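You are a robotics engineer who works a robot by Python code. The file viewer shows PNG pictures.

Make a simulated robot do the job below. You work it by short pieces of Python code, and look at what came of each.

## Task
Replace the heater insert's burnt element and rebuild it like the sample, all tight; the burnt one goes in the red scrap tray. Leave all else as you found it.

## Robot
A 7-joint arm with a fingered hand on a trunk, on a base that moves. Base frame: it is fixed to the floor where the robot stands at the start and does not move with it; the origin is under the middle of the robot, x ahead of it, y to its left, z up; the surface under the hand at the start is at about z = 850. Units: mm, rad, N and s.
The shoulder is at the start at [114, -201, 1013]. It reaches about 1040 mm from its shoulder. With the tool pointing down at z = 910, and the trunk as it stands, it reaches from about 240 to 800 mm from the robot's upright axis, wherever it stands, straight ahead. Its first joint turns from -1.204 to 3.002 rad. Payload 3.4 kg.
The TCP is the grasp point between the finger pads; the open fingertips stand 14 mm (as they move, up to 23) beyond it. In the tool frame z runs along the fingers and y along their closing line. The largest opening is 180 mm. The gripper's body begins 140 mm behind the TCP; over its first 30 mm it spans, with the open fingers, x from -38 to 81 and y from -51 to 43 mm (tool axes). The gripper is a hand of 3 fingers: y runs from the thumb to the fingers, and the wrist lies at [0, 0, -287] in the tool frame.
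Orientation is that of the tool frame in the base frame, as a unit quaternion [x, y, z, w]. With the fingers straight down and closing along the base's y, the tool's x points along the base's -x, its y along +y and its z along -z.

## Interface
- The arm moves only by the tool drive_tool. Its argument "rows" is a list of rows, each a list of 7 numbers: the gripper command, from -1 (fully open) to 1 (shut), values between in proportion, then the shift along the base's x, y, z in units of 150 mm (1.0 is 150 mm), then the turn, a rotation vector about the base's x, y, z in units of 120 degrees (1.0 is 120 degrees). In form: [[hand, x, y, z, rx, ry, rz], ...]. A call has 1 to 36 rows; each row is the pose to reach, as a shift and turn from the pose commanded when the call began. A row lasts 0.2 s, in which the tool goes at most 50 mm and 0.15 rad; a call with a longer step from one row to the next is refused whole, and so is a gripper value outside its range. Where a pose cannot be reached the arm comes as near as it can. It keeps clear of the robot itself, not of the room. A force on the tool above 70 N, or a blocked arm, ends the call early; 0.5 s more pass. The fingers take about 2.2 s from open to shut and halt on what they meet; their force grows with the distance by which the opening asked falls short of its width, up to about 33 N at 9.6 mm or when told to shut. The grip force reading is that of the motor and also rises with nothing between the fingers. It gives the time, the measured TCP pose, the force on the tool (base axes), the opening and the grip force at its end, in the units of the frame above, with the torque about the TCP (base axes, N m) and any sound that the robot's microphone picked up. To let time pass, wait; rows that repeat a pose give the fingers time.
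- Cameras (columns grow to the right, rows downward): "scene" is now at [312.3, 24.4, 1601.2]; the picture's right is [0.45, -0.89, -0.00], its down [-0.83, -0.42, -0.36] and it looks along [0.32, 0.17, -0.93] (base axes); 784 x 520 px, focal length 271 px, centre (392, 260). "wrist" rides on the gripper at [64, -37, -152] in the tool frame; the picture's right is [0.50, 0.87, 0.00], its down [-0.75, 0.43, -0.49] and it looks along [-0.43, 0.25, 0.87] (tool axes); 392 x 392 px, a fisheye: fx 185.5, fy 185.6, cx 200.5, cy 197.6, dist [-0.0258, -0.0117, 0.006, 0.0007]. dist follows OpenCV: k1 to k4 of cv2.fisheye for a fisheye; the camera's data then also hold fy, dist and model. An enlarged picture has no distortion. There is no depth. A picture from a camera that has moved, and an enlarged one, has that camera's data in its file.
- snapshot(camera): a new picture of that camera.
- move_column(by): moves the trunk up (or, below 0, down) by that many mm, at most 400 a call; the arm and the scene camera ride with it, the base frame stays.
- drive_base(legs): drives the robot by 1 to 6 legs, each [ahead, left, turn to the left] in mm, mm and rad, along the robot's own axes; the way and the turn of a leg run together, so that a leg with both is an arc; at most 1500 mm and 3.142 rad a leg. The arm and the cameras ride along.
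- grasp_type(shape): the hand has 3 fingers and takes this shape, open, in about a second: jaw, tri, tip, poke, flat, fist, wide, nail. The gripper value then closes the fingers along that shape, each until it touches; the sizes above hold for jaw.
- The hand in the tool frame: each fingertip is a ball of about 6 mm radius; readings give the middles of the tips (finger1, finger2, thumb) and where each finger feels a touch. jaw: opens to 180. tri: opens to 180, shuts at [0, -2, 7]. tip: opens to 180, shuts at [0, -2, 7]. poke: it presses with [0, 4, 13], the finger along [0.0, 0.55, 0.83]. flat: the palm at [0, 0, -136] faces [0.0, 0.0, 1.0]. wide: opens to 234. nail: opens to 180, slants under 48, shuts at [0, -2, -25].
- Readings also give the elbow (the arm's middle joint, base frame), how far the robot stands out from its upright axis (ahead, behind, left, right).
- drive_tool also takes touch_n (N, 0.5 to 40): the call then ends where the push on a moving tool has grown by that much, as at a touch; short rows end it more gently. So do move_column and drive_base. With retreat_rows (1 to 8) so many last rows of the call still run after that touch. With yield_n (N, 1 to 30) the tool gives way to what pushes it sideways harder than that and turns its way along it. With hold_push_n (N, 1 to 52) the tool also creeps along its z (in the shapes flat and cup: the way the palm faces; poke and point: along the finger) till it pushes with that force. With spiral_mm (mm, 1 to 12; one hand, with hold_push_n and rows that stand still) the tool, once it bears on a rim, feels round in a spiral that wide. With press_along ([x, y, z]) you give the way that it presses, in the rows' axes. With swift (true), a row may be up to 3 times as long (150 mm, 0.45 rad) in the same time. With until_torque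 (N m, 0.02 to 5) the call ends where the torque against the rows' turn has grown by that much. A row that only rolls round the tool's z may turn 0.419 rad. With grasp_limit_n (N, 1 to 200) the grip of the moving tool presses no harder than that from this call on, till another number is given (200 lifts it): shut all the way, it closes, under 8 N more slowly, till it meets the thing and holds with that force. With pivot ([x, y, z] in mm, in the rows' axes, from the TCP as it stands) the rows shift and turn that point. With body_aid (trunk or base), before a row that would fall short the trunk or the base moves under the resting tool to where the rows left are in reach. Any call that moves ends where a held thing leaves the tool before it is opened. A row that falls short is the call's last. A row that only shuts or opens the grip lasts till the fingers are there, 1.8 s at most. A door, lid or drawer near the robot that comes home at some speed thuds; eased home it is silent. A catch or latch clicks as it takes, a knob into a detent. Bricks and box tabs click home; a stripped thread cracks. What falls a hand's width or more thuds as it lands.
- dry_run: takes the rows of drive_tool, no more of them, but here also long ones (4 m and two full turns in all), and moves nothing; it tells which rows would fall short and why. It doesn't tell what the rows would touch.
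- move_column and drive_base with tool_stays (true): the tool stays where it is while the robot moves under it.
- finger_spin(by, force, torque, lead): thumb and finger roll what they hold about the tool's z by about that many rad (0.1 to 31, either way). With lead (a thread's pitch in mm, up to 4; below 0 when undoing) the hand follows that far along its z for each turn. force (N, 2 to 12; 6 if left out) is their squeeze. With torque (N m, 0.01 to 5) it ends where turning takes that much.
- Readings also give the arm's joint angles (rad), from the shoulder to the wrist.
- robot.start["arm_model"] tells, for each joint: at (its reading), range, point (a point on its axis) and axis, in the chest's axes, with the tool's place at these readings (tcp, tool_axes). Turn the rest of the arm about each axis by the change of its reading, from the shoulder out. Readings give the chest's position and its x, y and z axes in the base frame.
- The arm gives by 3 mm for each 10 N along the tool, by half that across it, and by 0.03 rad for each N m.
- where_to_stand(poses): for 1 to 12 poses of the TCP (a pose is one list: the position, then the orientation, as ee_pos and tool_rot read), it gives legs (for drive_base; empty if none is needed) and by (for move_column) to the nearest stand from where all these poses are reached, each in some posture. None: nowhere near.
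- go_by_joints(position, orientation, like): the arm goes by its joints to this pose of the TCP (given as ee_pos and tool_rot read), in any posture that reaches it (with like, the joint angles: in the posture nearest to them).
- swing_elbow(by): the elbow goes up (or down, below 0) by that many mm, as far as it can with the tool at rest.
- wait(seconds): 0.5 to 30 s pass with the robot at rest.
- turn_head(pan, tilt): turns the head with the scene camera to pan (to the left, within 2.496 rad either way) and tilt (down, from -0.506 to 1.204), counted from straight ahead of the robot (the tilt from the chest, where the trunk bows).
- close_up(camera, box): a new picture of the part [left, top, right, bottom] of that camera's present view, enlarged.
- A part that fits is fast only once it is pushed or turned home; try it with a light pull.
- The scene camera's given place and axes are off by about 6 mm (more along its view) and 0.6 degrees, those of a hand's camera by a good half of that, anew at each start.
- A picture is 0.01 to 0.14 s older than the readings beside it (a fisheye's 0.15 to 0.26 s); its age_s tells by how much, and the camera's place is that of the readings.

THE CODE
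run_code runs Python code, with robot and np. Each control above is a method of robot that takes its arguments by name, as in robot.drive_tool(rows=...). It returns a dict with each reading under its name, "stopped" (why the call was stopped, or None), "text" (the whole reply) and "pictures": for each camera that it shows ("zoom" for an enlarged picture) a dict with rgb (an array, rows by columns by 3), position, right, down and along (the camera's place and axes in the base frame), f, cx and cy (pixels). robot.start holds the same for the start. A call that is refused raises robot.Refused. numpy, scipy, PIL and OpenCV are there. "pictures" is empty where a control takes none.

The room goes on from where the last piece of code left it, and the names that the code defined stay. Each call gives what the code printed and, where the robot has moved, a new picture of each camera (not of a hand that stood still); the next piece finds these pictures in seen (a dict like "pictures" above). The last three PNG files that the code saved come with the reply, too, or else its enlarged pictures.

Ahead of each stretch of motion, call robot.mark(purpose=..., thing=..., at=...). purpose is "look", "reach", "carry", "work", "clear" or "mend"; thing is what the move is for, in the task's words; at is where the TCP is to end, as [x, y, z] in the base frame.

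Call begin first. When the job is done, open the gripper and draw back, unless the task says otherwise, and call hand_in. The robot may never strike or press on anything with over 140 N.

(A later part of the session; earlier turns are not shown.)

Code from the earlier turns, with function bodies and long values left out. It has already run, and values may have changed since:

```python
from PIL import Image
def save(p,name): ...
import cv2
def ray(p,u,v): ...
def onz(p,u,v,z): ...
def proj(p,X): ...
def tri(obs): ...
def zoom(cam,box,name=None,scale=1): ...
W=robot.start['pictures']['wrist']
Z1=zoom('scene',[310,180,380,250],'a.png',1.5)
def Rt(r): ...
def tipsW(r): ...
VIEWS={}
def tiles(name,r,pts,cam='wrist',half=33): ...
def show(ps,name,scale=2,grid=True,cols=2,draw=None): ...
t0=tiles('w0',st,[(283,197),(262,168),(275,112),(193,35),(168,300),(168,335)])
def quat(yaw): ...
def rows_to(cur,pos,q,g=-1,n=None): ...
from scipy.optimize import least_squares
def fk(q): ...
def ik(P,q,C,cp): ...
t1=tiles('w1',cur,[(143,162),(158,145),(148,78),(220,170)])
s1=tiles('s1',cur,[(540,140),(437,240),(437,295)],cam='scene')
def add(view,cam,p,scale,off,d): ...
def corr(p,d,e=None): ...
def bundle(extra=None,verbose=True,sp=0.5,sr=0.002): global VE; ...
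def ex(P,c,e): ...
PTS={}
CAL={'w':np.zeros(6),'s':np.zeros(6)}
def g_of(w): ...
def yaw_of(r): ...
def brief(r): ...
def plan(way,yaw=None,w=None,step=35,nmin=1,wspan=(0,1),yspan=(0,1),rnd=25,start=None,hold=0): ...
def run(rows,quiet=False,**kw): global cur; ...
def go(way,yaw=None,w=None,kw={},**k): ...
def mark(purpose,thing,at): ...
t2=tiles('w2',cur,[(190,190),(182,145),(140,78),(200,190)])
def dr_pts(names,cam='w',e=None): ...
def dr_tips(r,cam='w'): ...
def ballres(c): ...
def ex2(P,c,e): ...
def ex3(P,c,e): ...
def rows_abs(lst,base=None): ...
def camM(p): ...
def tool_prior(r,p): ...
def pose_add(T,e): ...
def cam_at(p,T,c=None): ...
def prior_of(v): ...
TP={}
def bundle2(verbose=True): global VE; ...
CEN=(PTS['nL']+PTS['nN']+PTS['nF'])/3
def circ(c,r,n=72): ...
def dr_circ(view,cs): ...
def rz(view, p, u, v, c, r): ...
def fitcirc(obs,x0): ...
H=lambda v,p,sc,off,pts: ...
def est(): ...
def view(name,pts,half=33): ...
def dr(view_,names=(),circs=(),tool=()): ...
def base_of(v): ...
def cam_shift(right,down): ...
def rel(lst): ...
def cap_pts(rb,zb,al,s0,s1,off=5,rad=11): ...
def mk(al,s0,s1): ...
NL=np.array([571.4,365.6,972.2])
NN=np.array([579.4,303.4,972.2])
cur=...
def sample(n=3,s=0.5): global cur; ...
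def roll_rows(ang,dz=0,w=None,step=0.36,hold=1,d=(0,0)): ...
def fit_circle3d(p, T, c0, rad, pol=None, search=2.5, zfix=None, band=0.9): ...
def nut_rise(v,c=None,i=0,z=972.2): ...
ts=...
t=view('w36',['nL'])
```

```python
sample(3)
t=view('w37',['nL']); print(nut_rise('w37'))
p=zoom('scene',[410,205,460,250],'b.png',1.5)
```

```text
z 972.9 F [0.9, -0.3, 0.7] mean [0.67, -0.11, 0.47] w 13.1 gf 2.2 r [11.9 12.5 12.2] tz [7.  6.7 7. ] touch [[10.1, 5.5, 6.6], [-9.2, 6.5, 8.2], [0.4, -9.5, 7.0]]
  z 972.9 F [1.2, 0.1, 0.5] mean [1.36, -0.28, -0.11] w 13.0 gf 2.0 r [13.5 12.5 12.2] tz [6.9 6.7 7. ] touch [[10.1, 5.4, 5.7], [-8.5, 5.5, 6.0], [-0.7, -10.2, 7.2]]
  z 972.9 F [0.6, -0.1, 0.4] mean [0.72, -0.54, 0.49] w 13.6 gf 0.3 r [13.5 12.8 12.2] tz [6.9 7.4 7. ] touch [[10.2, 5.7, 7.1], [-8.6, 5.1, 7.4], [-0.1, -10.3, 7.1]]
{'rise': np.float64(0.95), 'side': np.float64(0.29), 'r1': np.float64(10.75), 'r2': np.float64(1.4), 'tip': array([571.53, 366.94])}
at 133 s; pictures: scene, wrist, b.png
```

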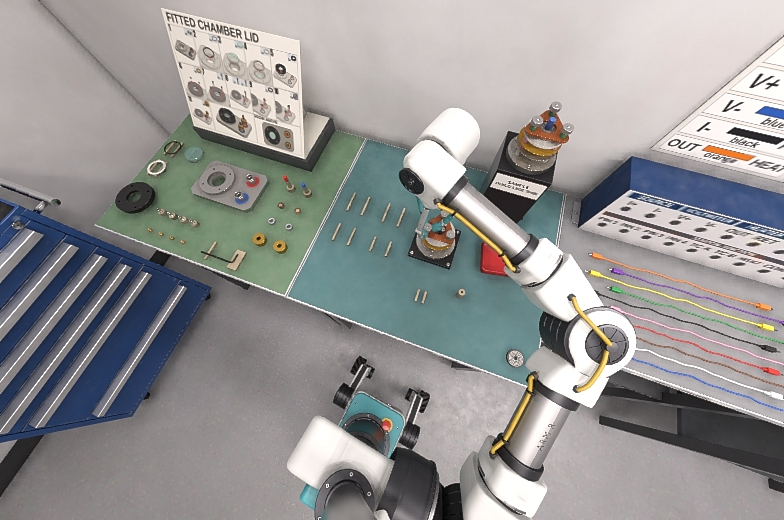

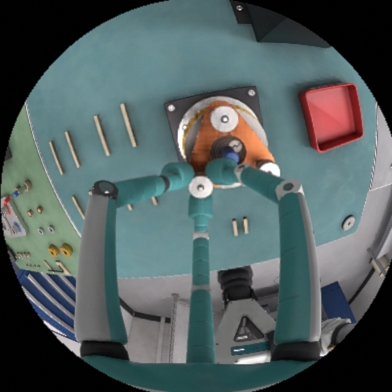

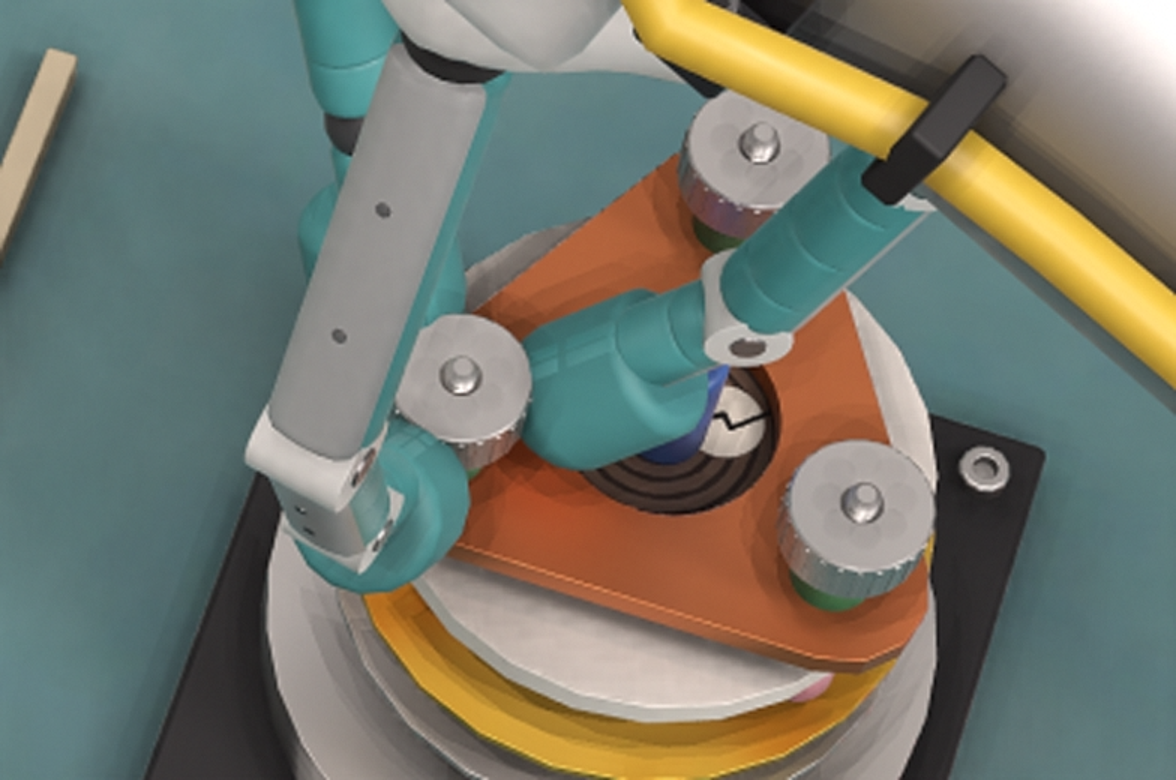

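```python
run(rel([(None,(0,0,z)) for z in (1.5,3,3,3)]))
t2_=view('w38',['nL']); print(nut_rise('w38')); show(t+t2_,'a.png')
```

```text
t 134.3 pos [572.4, 366.0, 975.8] yaw 145.1 tilt [-3.2  3.1] F [1.1, 0.2, -0.5] T [0.0, 0.05, 0.03] w 13.9 gf 0.6 stop None
    mean force: [0.58, -0.04, -0.55]
    fingertips: [[12.3, 5.6, 6.9], [-10.9, 6.8, 7.4], [-0.2, -12.7, 6.6]]
    touch: [[10.2, 6.1, 6.7], [-8.8, 5.2, 6.2], -]
    joints allow a turn about the tool's z of: [6.283, -0.175]
{'rise': np.float64(1.0), 'side': np.float64(0.04), 'r1': np.float64(10.64), 'r2': np.float64(1.4), 'tip': array([571.02, 365.92])}
at 134 s; pictures: scene, wrist, a.png
```

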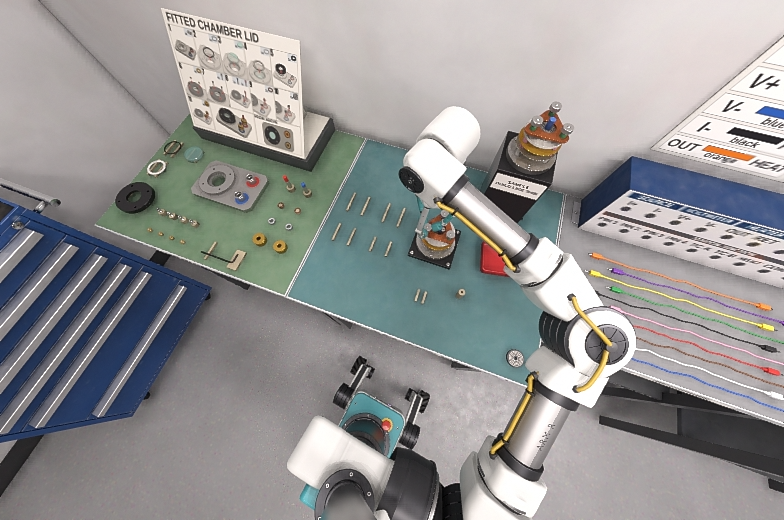

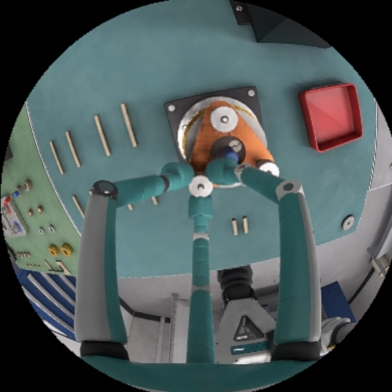

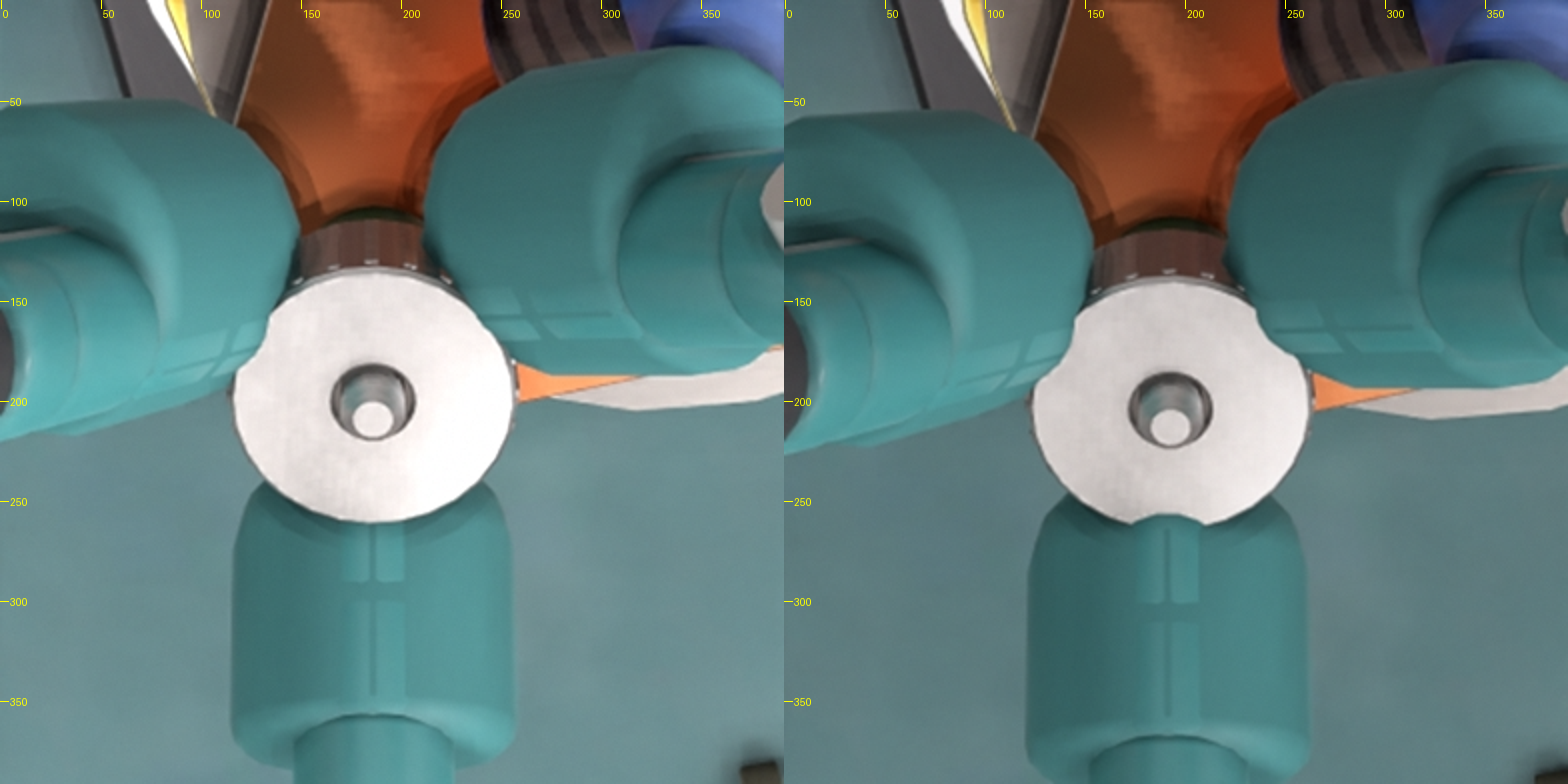

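```python
def wind_rows(ang,w,up,dz,step=0.40):
    n=int(np.ceil(abs(ang)/step*1.15)); rows=[[g_of(w),0,0,up/2/150,0,0,0]]
    for i in range(1,n+1):
        t=i/n; s=0.7*t+0.3*(3*t*t-2*t**3)
        z=up if i<n-1 else (up+dz)/2 if i==n-1 else dz
        rows.append([g_of(w),0,0,z/150,0,0,ang*s/(2*np.pi/3)])
    return [[float(x) for x in r_] for r_ in rows+[rows[-1]]]
rows=wind_rows(np.radians(-310),27,1.0,-2.5)
try: run(rows)
except robot.Refused as e: print('refused',e)
print(cur['joint angles'])
t=view('w39',['nL']); print(nut_rise('w39')); show(t,'a.png',draw=dr('w39',[],tool=[((0,0,TP['w39'][0][2]-973.0),11)]))
```

```text
t 138.9 pos [571.2, 364.7, 973.5] yaw -164.7 tilt [-4.5  3.4] F [0.4, -0.5, -0.6] T [-0.01, 0.0, 0.0] w 27.7 gf 0.1 stop None
    fingertips: [[17.6, 10.2, 6.3], [-16.8, 10.3, 7.4], [-0.2, -21.0, 7.6]]
    joints allow a turn about the tool's z of: [0.873, -5.585]
[2.623, 0.045, -1.929, 1.365, 2.36, -1.484, 2.449]
{'rise': np.float64(1.05), 'side': np.float64(0.18), 'r1': np.float64(10.8), 'r2': np.float64(1.4), 'tip': array([570.15, 365.1 ])}
at 139 s; pictures: scene, wrist, a.png
```

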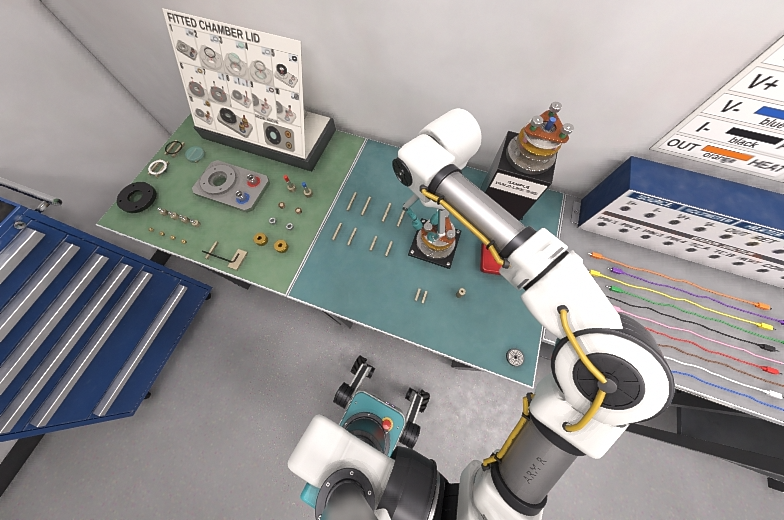

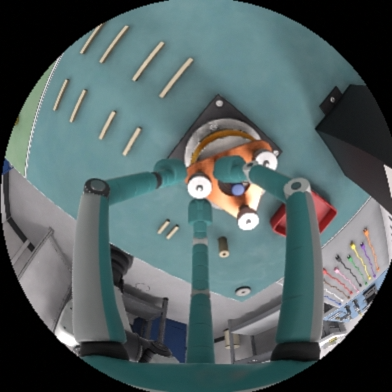

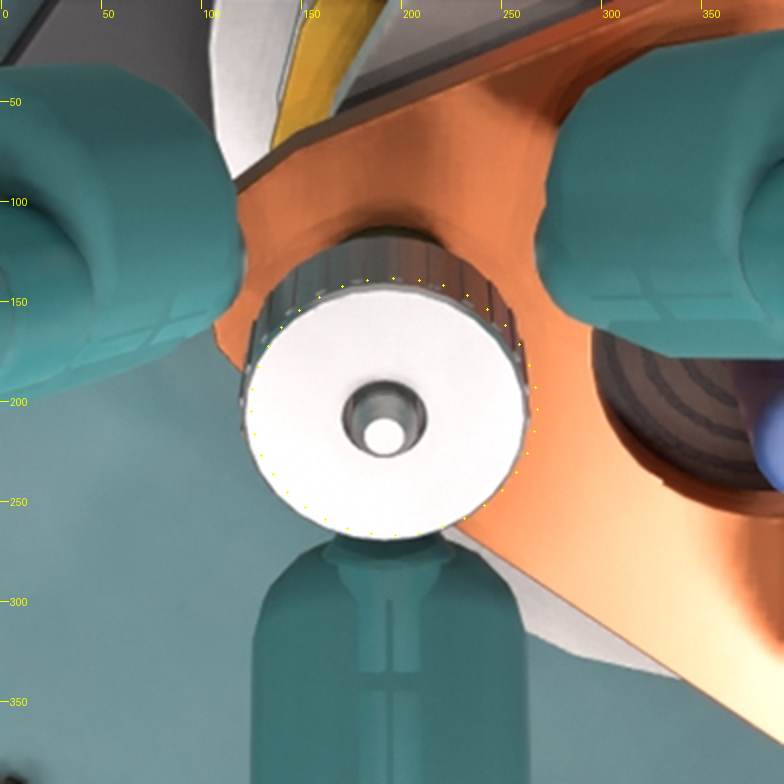

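```python
d=cam_shift(-0.6,0.5)
run(rel([(14,d),(14,d)]),grasp_limit_n=5)
sample(2)
```

```text
t 139.9 pos [571.0, 365.2, 973.1] yaw -164.6 tilt [-4.5  3.4] F [1.1, -0.7, -0.7] T [0.01, 0.01, 0.03] w 20.5 gf 3.8 stop None
    fingertips: [[13.1, 6.6, 7.2], [-12.6, 8.0, 7.1], [-0.3, -14.7, 6.7]]
    touch: [[8.6, 6.9, 6.6], [-9.3, 4.7, 7.0], [-1.3, -10.9, 5.5]]
    joints allow a turn about the tool's z of: [0.873, -5.585]
  z 973.4 F [1.4, -0.5, 0.1] mean [1.34, -0.02, -0.15] w 18.6 gf 3.5 r [16.1 14.9 14.8] tz [6.9 7.1 6.7] touch [[8.6, 7.1, 7.1], [-9.0, 5.5, 7.0], [-0.5, -10.8, 7.3]]
  z 973.4 F [1.3, -0.8, 0.2] mean [1.89, -0.42, -0.32] w 18.6 gf 3.9 r [16.1 14.9 14.8] tz [6.9 7.1 6.7] touch [[9.6, 7.0, 7.2], [-8.8, 4.8, 6.6], [-1.7, -9.4, 7.1]]
at 141 s; pictures: scene, wrist
```

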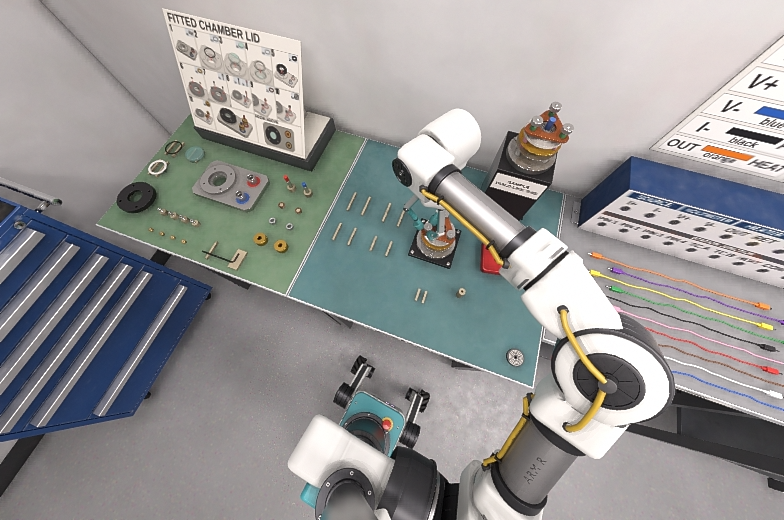

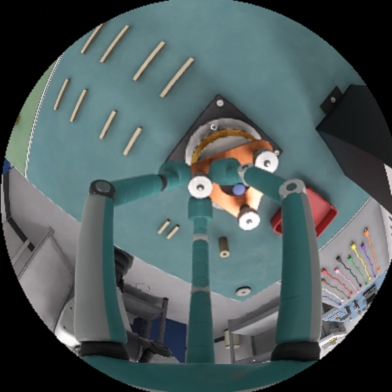

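```python
run(roll_rows(np.radians(310),1.0))
t=view('w40',['nL']); print(nut_rise('w40',z=973.5)); show(t,'a.png',draw=dr('w40',[],tool=[((0,0,TP['w40'][0][2]-974.0),11)]))
```

```text
t 145.3 pos [571.4, 365.6, 975.3] yaw 145.2 tilt [-3.8  1.2] F [-0.1, -2.8, 1.5] T [-0.09, 0.02, 0.0] w 14.1 gf 1.6 stop None
    fingertips: [[10.1, 7.8, 6.9], [-10.4, 6.0, 7.0], [0.0, -12.7, 6.4]]
    touch: [[9.0, 7.3, 6.9], [-9.1, 3.7, 6.8], [0.0, -10.3, 7.0]]
    joints allow a turn about the tool's z of: [6.283, -0.175]
{'rise': np.float64(1.85), 'side': np.float64(-0.23), 'r1': np.float64(10.59), 'r2': np.float64(1.4), 'tip': array([571.06, 365.83])}
at 145 s; pictures: scene, wrist, a.png
```

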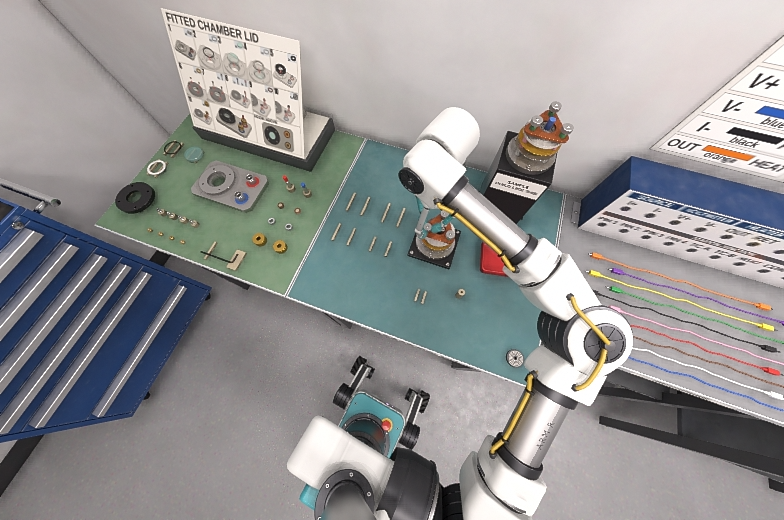

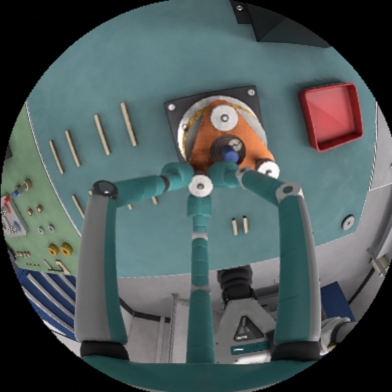

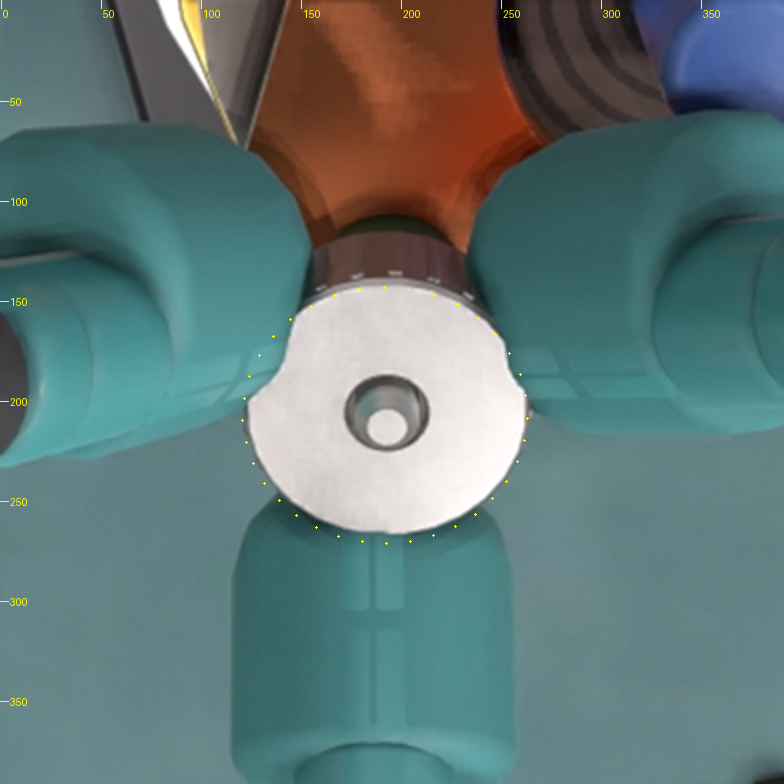

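```python
VN=[100]
def look(c,z):
    VN[0]+=1; v='w%d'%VN[0]; t=view(v,[np.array([*c[:2],z])]); return v,t
def nut_state(c,rise):
    v,t=look(c,972.2+rise); m=nut_rise(v,c,z=972.2+rise); T=TP[v]
    ax=T[0]+T[1][:,2]*(T[0][2]-966-rise)   # tool axis at the nut's height
    m['off']=m['tip']-ax[:2]; m['z']=T[0][2]; m['v']=v; return m,t
def undo_cycle(c,rise,pull=2.0,limit=5):
    z=est()['ee_pos'][2]
    run(wind_rows(np.radians(-165)-np.radians(145),27,0.5,972.8+rise-z),quiet=True)
    m,t=nut_state(c,rise); print('  open: rise',m['rise'],'off',m['off'],'z %.1f'%m['z'],'yaw %.0f'%np.degrees(yaw_of(cur)))
    if np.linalg.norm(m['off'])>2.5 or abs(m['rise']-rise)>1.5: return None,t
    d=np.r_[m['off']*0.6,0]
    rows=rel([(14,d)]); rr=roll_rows(np.radians(310),0.86+pull,w=14)
    for r_ in rr: r_[1]+=d[0]/150; r_[2]+=d[1]/150
    run(rows+rows+rr,grasp_limit_n=limit,quiet=True)
    m,t=nut_state(c,rise+0.9); print('  end: rise',m['rise'],'off',m['off'],'z %.1f'%m['z'],'F',cur['mean force'] if 'mean force' in cur else cur['force'],'gf',cur['gripper_force'],'w',cur['width'],cur['stopped'])
    return m,t
rise=1.85; ts=[]
for k in range(2):
    m,t=undo_cycle(NL,rise); ts+=t
    if m is None or cur['stopped'] or abs(m['rise']-rise-0.86)>0.6: break
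    rise=m['rise']
show(ts,'a.png')
```

```text
open: rise 1.14 off [ 0.08 -0.85] z 973.3 yaw -165
  end: rise 2.24 off [0.71 0.21] z 976.3 F [0.9, 1.0, -0.7] gf 3.7 w 20.6 None
  open: rise 2.24 off [0.5  0.59] z 975.3 yaw -165
  end: rise 3.14 off [0.31 0.21] z 977.8 F [1.8, -2.5, -2.2] gf 4.9 w 16.6 None
at 165 s; pictures: scene, wrist, a.png
```

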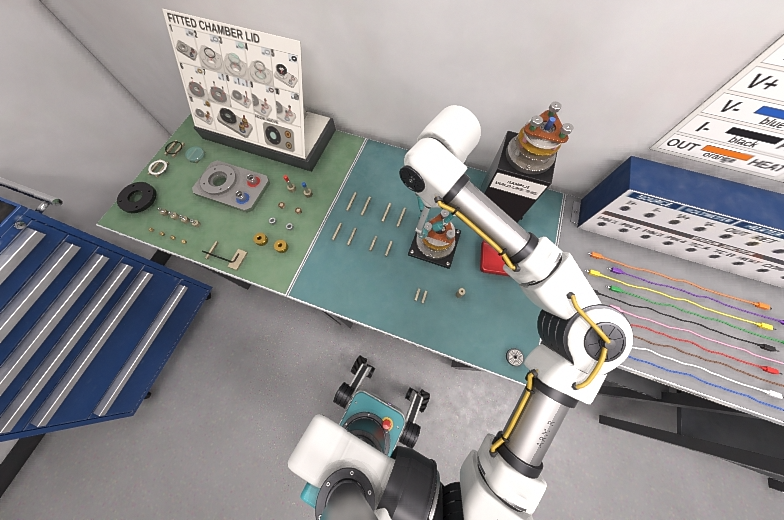

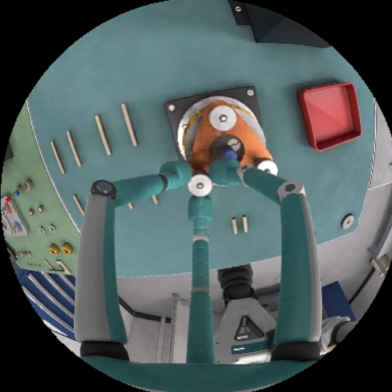

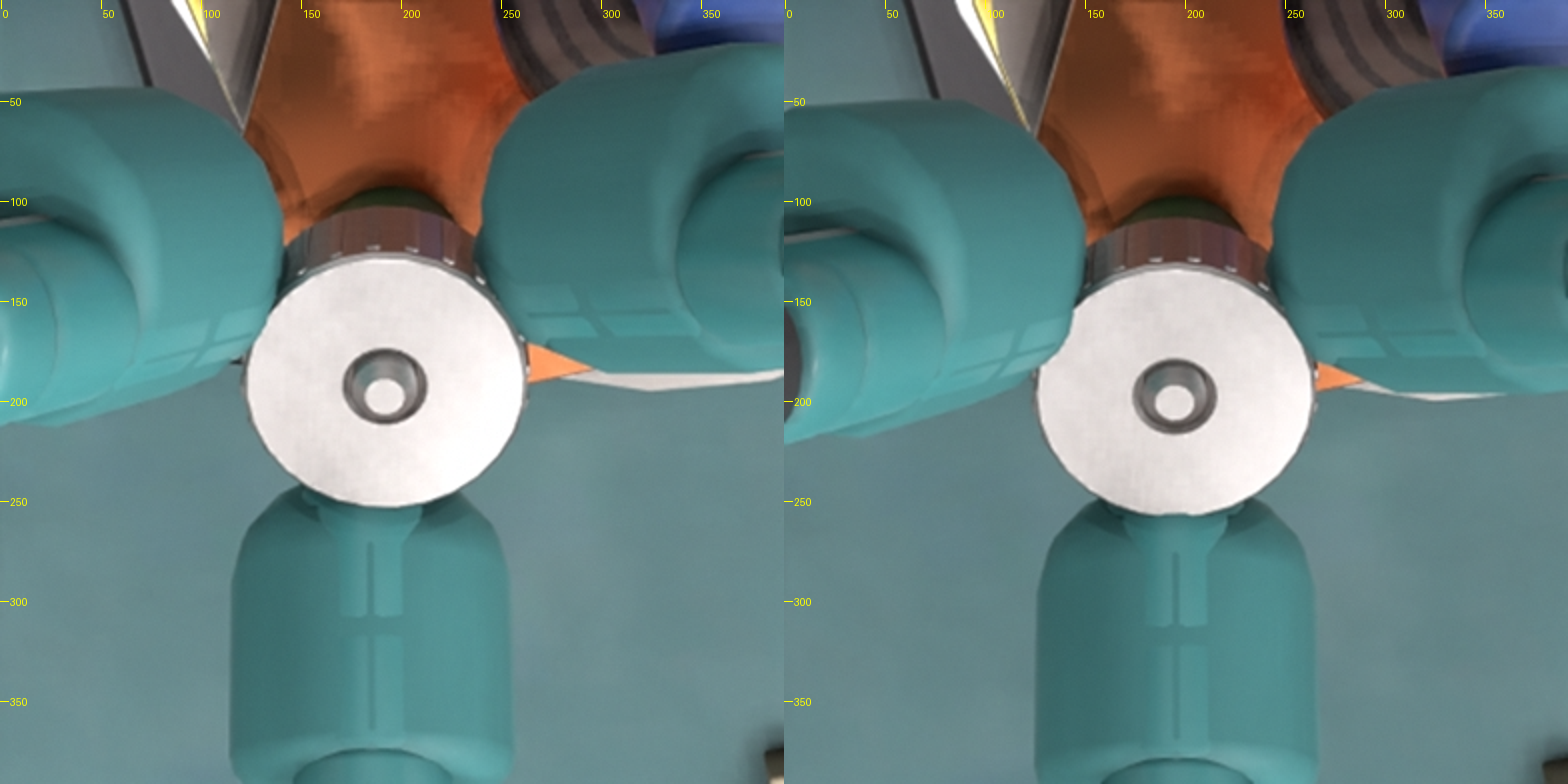

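```python
rise=3.2; ts=[]
for k in range(2):
    m,t=undo_cycle(NL,rise); ts+=t
    if m is None or cur['stopped'] or abs(m['rise']-rise-0.86)>0.8: break
    rise=(m['rise']+rise+0.86)/2
show(ts,'a.png')
```

```text
open: rise 2.84 off [-1.45 -0.35] z 977.7 yaw -165
  end: rise 5.62 off [-0.05 -0.18] z 979.1 F [3.8, 0.5, -1.4] gf 5.2 w 18.8 None
at 175 s; pictures: scene, wrist, a.png
```

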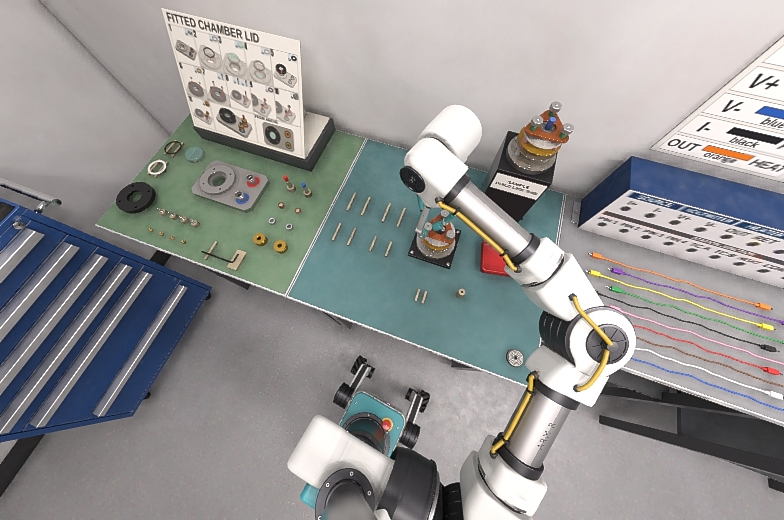

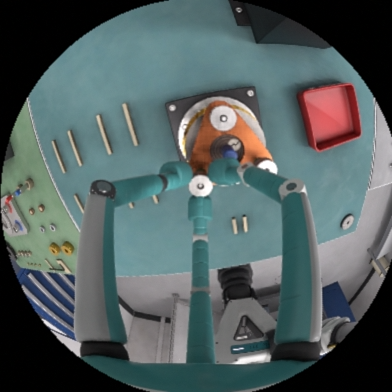

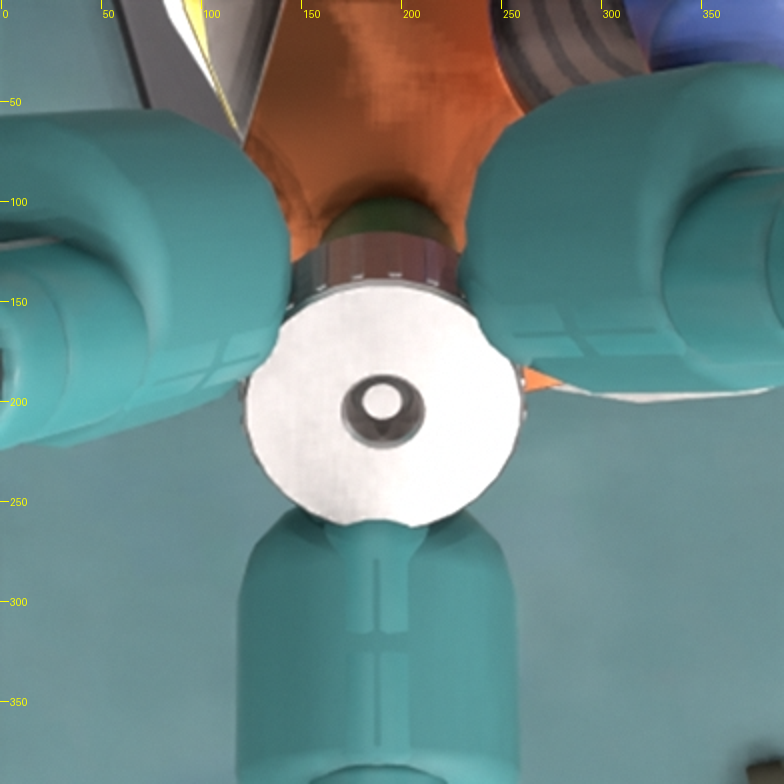

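```python
SPOT={'L':np.array([478.,385.]),'N':np.array([428.,380.]),'F':np.array([378.,375.])}
mark('carry','left knurled nut',[*SPOT['L'],870])
run(rel([(None,(0.5,0,z)) for z in (1.5,4,8,13,19,25,30,30)]))
v,t=look(NL,985); show(t,'a.png',draw=dr(v,[PTS['tL']],tool=[((0,0,1.3),11)]))
p=zoom('scene',[405,195,465,250],'b.png',1.5)
```

```text
t 176.8 pos [570.9, 366.8, 1010.1] yaw 145.1 tilt [1.8 5.7] F [0.7, -0.4, -0.1] T [-0.02, 0.02, -0.02] w 20.1 gf 4.0 stop None
    fingertips: [[12.0, 7.1, 7.1], [-13.7, 6.9, 6.4], [-0.7, -13.8, 6.0]]
    touch: [[8.3, 7.4, 7.1], [-11.0, 5.4, 6.5], [0.0, -8.6, 7.4]]
    joints allow a turn about the tool's z of: [6.283, -0.175]
at 177 s; pictures: scene, wrist, a.png, b.png
```

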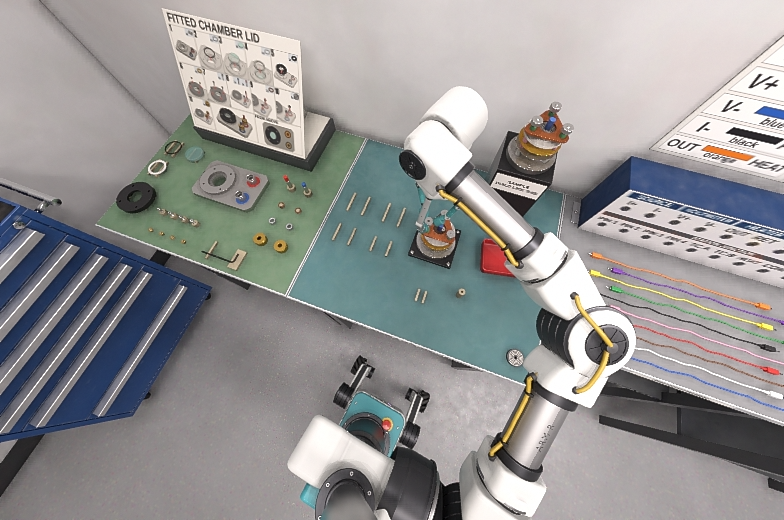

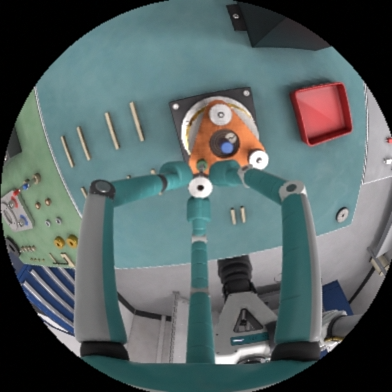

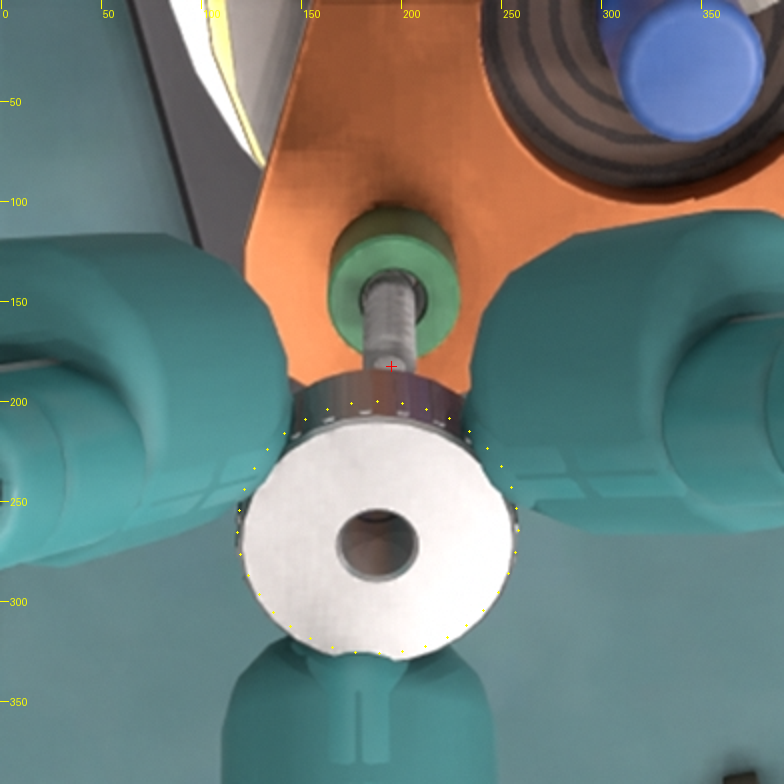

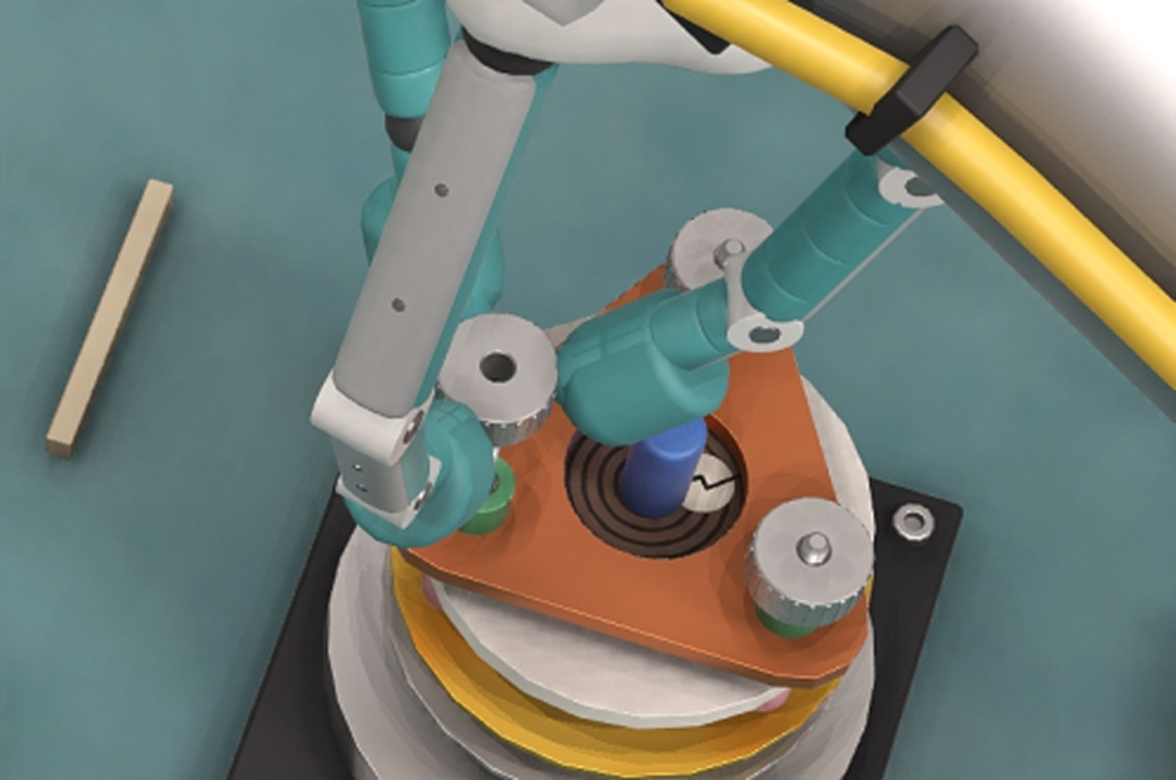

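```python
def setdown(dz,touch=2.0,n=None,step=2.0):
    n=n or int(np.ceil(dz/step)); return run(rel([(None,(0,0,-dz*(i+1)/n)) for i in range(n)]),touch_n=touch)
P=SPOT['L']
go([[520,378,1010],[*P,960],[*P,876]],np.radians(10),None,rnd=40,yspan=(0,.92),start=est())
setdown(16)
v,t=look(P,866); 
t2_=view('wside',[np.array([*CEN[:2],915])],half=50)
show(t+t2_,'a.png'); print(TP[v][0])
```

```text
t 182.4 pos [478.3, 384.3, 876.1] yaw 10.3 tilt [-0.7  8. ] F [0.3, -0.9, -0.8] T [-0.03, -0.01, 0.03] w 18.4 gf 3.6 stop None
    fingertips: [[12.7, 6.6, 6.7], [-13.7, 6.9, 6.4], [0.3, -15.3, 7.5]]
    touch: [[8.2, 6.5, 7.9], [-10.3, 5.1, 7.0], [-1.3, -10.3, 7.0]]
    joints allow a turn about the tool's z of: [3.665, -2.967]
t 184.4 pos [479.1, 385.5, 867.4] yaw 10.3 tilt [-2.7  7.8] F [-0.5, 0.5, 0.0] T [0.03, 0.02, 0.02] w 18.4 gf 4.4 stop stopped in row 7: the force on the tool changed by as much as was asked; the commanded pose now lies on the row's line, as far along as the tool got
    fingertips: [[12.7, 6.6, 6.7], [-13.4, 7.1, 6.3], [0.3, -14.4, 7.0]]
    touch: [[9.5, 5.5, 7.6], [-10.3, 4.9, 6.7], [-1.4, -9.5, 6.4]]
    joints allow a turn about the tool's z of: [3.665, -2.967]
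    stopped in row 7: the force on the tool changed by as much as was asked; the commanded pose now lies on the row's line, as far along as the tool got
[479.06 385.5  867.56]
at 184 s; pictures: scene, wrist, a.png
```

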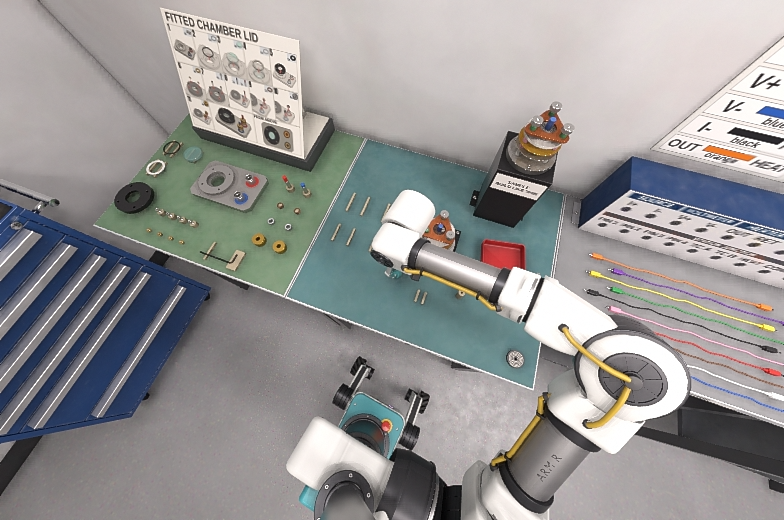

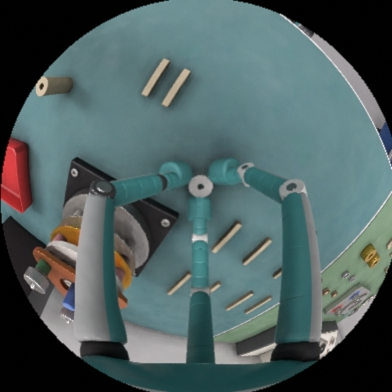

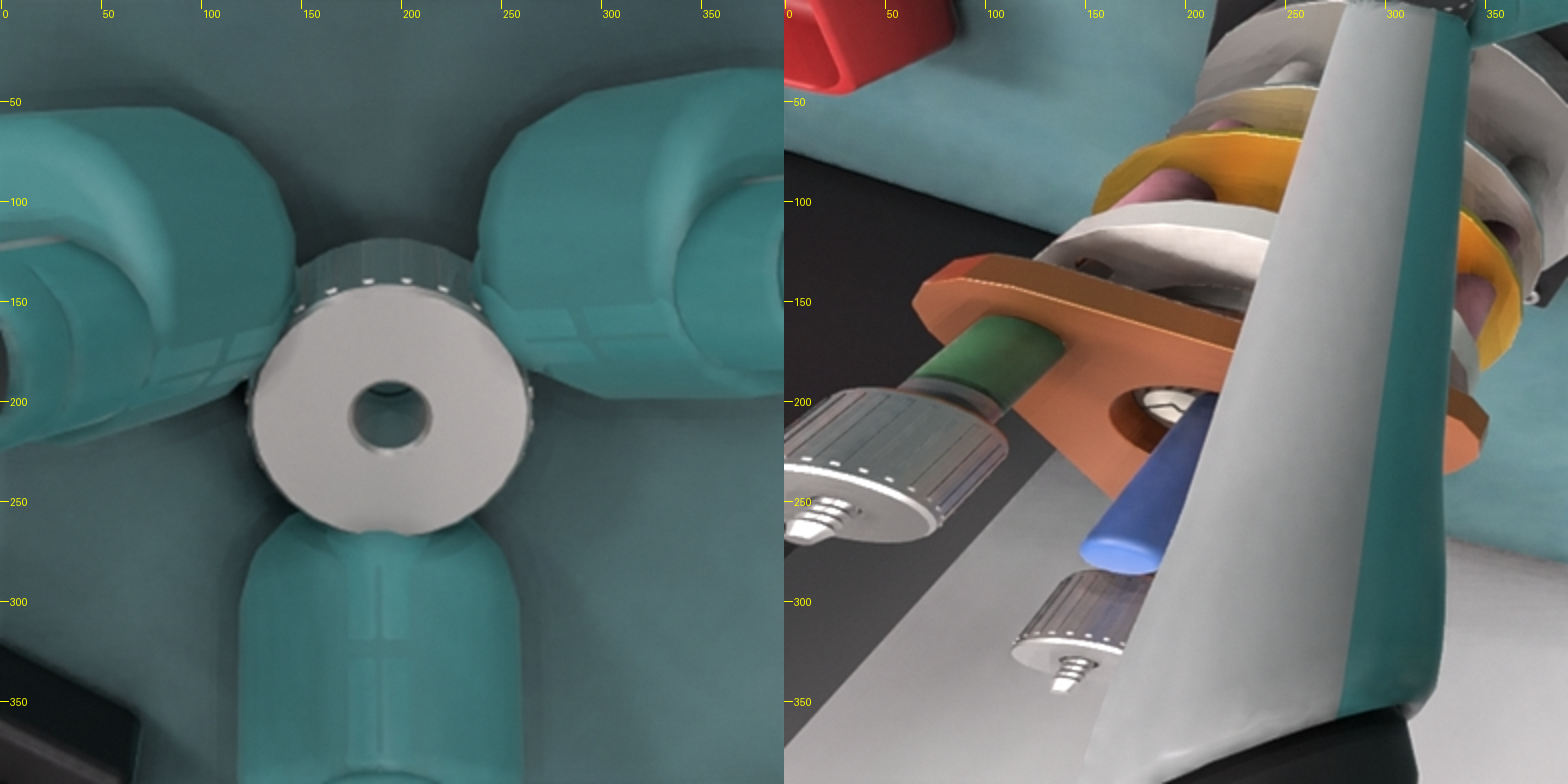

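```python
NUTPOS={'L':TP[v][0].copy()}
def rectview(P,T,target,f=900,size=(600,700),cam='w',tl=None):
    # upright virtual pinhole view toward target, made from tiles
    q0=cam_at(P,T) if cam=='w' else corr(P,CAL['s'])
    al=np.array(target)-q0['position']; al/=np.linalg.norm(al); rt=np.cross(al,[0,0,1]); rt/=np.linalg.norm(rt); dn=np.cross(al,rt)
    V=dict(position=q0['position'],right=rt,down=dn,along=al,f=f,cx=size[0]/2,cy=size[1]/2)
    xs,ys=np.meshgrid(np.arange(size[0])+.5,np.arange(size[1])+.5)
    D=al+((xs-V['cx'])/f)[...,None]*rt+((ys-V['cy'])/f)[...,None]*dn
    out=np.zeros((size[1],size[0],3),np.uint8)
    for p in [P]+list(tl or []):
        q=cam_at(p,T) if cam=='w' else corr(p,CAL['s'])
        u=proj(q,D.reshape(-1,3)*100+q['position']).reshape(size[1],size[0],2).astype(np.float32)-.5
        im=cv2.remap(p['rgb'],u[...,0],u[...,1],cv2.INTER_CUBIC); h,w=p['rgb'].shape[:2]
        ok=(u[...,0]>1)&(u[...,0]<w-2)&(u[...,1]>1)&(u[...,1]<h-2)&(D@q['along']>0.05); out[ok]=im[ok]
    V['rgb']=out; return V
tl=tiles('wside2',cur,[(70,280),(85,235),(120,260),(115,215)]); 
VI=rectview(VIEWS['wside2']['P'],TP['wside'],[*CEN[:2],925],f=1000,tl=tl)
print(tri([(corr(s1[0],CAL['s']),717/1.5,204/1.5),(cam_at(t0[5],TP['w0']),(1194-784)/2,466/2)]))
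SP,_=tri([(corr(s1[0],CAL['s']),717/1.5,204/1.5),(cam_at(t0[5],TP['w0']),(1194-784)/2,466/2)])
VS=rectview(W,TP['w0'],SP-[0,0,44],f=1500,tl=t0[4:6])
Image.fromarray(np.hstack([VI['rgb'],VS['rgb']])).save('a.png')
```

```text
(array([ 812.4,  212.9, 1177.6]), array([0.2, 0.2]))
at 184 s; pictures: a.png
```

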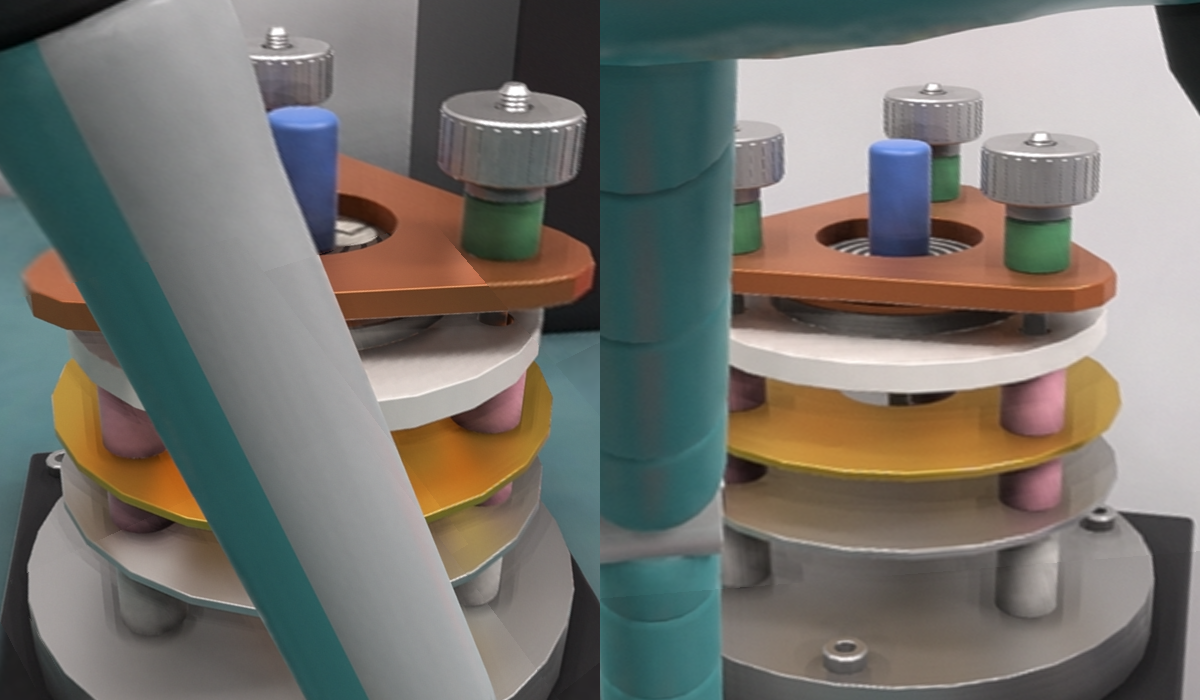

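```python
def lev(obs,c,z0,r0):
    def f(x): return [np.linalg.norm(onz(q,u,v,x[0])[:2]-c[:2])-x[1] for q,u,v in obs]
    s=least_squares(f,[z0,r0]); return s.x.round(1),np.abs(s.fun).max().round(2)
Ss=corr(s1[0],CAL['s'],VE['s1']); Si=corr(s1[1],CAL['s'],VE['s1']); Sz=corr(Z1,CAL['s'],VE['s0']); W1=cam_at(t1[0],TP['w1']); W2=cam_at(t2[1],TP['w2'])
o=lambda q,sc,off,pts:[(q,(x-off[0])/sc,(y-off[1])/sc) for x,y in pts]
print('INSERT')
I={}
I['white']=lev(o(VI,1,(0,0),[(400,400),(480,374),(530,340),(100,366)])+o(W1,2,(0,0),[(375,152),(470,163),(550,205),(610,262)])+o(W2,2,(784,0),[(1125,406),(1225,420),(1305,452)]),CEN,935,44)
I['yellow']=lev(o(VI,1,(0,0),[(200,521),(440,513),(53,410),(552,410),(520,470),(110,490)])+o(W1,2,(0,0),[(400,107),(520,127),(620,190),(690,295)])+o(W2,2,(784,0),[(1135,337),(1240,351),(940,392)]),CEN,915,47)
I['grey']=lev(o(VI,1,(0,0),[(240,606),(460,578),(63,490),(540,490),(120,565)])+o(W2,2,(784,0),[(1147,315),(1240,329),(1060,325)]),CEN,900,47)
I['flange']=lev(o(VI,1,(0,0),[(29,570),(573,580),(50,640),(550,655)])+o(W2,2,(784,0),[(1168,215),(1322,247),(1010,247),(1500,410)])+o(W1,2,(0,0),[(460,18),(610,50),(730,145)]),CEN,876,55)
for k,v_ in I.items(): print(k,v_)
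print('SAMPLE')
J={}
J['white']=lev(o(VS,1,(600,0),[(900,363),(1000,357),(1080,335),(780,354)])+o(Ss,1.5,(0,0),[(660,461),(560,440),(490,395),(760,445)]),SP,1143,44)
J['yellow']=lev(o(VS,1,(600,0),[(900,471),(1020,460),(1100,430),(1122,400),(780,463)])+o(Ss,1.5,(0,0),[(640,536),(520,510),(440,450),(405,370),(740,515)]),SP,1125,47)
J['grey']=lev(o(VS,1,(600,0),[(900,551),(1020,541),(1100,505),(780,540)])+o(Ss,1.5,(0,0),[(600,582),(480,555),(400,490),(700,560)]),SP,1108,47)
J['flange']=lev(o(VS,1,(600,0),[(1153,585),(1110,655),(1040,690)])+o(Ss,1.5,(0,0),[(560,678),(420,640),(330,560),(303,470),(680,645)]),SP,1085,55)
for k,v_ in J.items(): print(k,v_,'minus insert',round(v_[0][0]-I[k][0][0],1))
for n,a,b in [('tipN',(867,272),(1040,133)),('tipF',(757,72),(932,84)),('nutN',(862,276),(1040,146)),('nutF',(752,72),(934,95))]:
    print(n,tri([(Ss,a[0]/1.5,a[1]/1.5),(VS,b[0]-600,b[1])]))
def zat(q,u,v,c):
    o_,d=ray(q,u,v); t=(np.array(c[:2])-o_[:2])@d[:2]/(d[:2]@d[:2]); return round(o_[2]+t*d[2],1)
def zfront(q,u,v,c,r):
    o_,d=ray(q,u,v); t=((np.array(c[:2])-o_[:2])@d[:2]/np.linalg.norm(d[:2])-r)/np.linalg.norm(d[:2]); return round(o_[2]+t*d[2],1)
sN_=SP[:2]+(NN[:2]-CEN[:2])
print('sample N: tip',zat(VS,440,133,sN_),'nut top',zfront(VS,440,159,sN_,11),'knurl bottom',zfront(VS,440,207,sN_,11),'spacer top',zfront(VS,438,221,sN_,6.5),'clamp top',zfront(VS,437,272,sN_,6.5))
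print('insert N: tip',zat(VI,513,85,NN),'nut top',zfront(VI,513,124,NN,11),'knurl bottom',zfront(VI,508,188,NN,11),'spacer top',zfront(VI,504,204,NN,6.5),'clamp top',zfront(VI,500,262,NN,6.5))
```

```text
INSERT
white (array([939.3,  45.1]), np.float64(0.89))
yellow (array([919. ,  48.4]), np.float64(1.36))
grey (array([903.2,  47.9]), np.float64(0.72))
flange (array([876.,  57.]), np.float64(2.66))
SAMPLE
white (array([1147. ,   46.9]), np.float64(2.65)) minus insert 207.7
yellow (array([1126.1,   48.9]), np.float64(0.87)) minus insert 207.1
grey (array([1109.4,   49. ]), np.float64(1.22)) minus insert 206.2
flange (array([1081. ,   55.8]), np.float64(2.39)) minus insert 205.0
tipN (array([ 797. ,  179.7, 1185.5]), array([0.4, 0.4]))
tipF (array([ 845.5,  217.3, 1185.6]), array([0.3, 0.3]))
nutN (array([ 798.7,  179.8, 1182.8]), array([0.1, 0.1]))
nutF (array([ 849.2,  217.9, 1182.6]), array([0.2, 0.2]))
sample N: tip 1185.4 nut top 1182.7 knurl bottom 1173.7 spacer top 1169.9 clamp top 1159.9
insert N: tip 978.6 nut top 975.5 knurl bottom 965.7 spacer top 961.6 clamp top 951.8
at 184 s; pictures: none, as the robot has not moved
```

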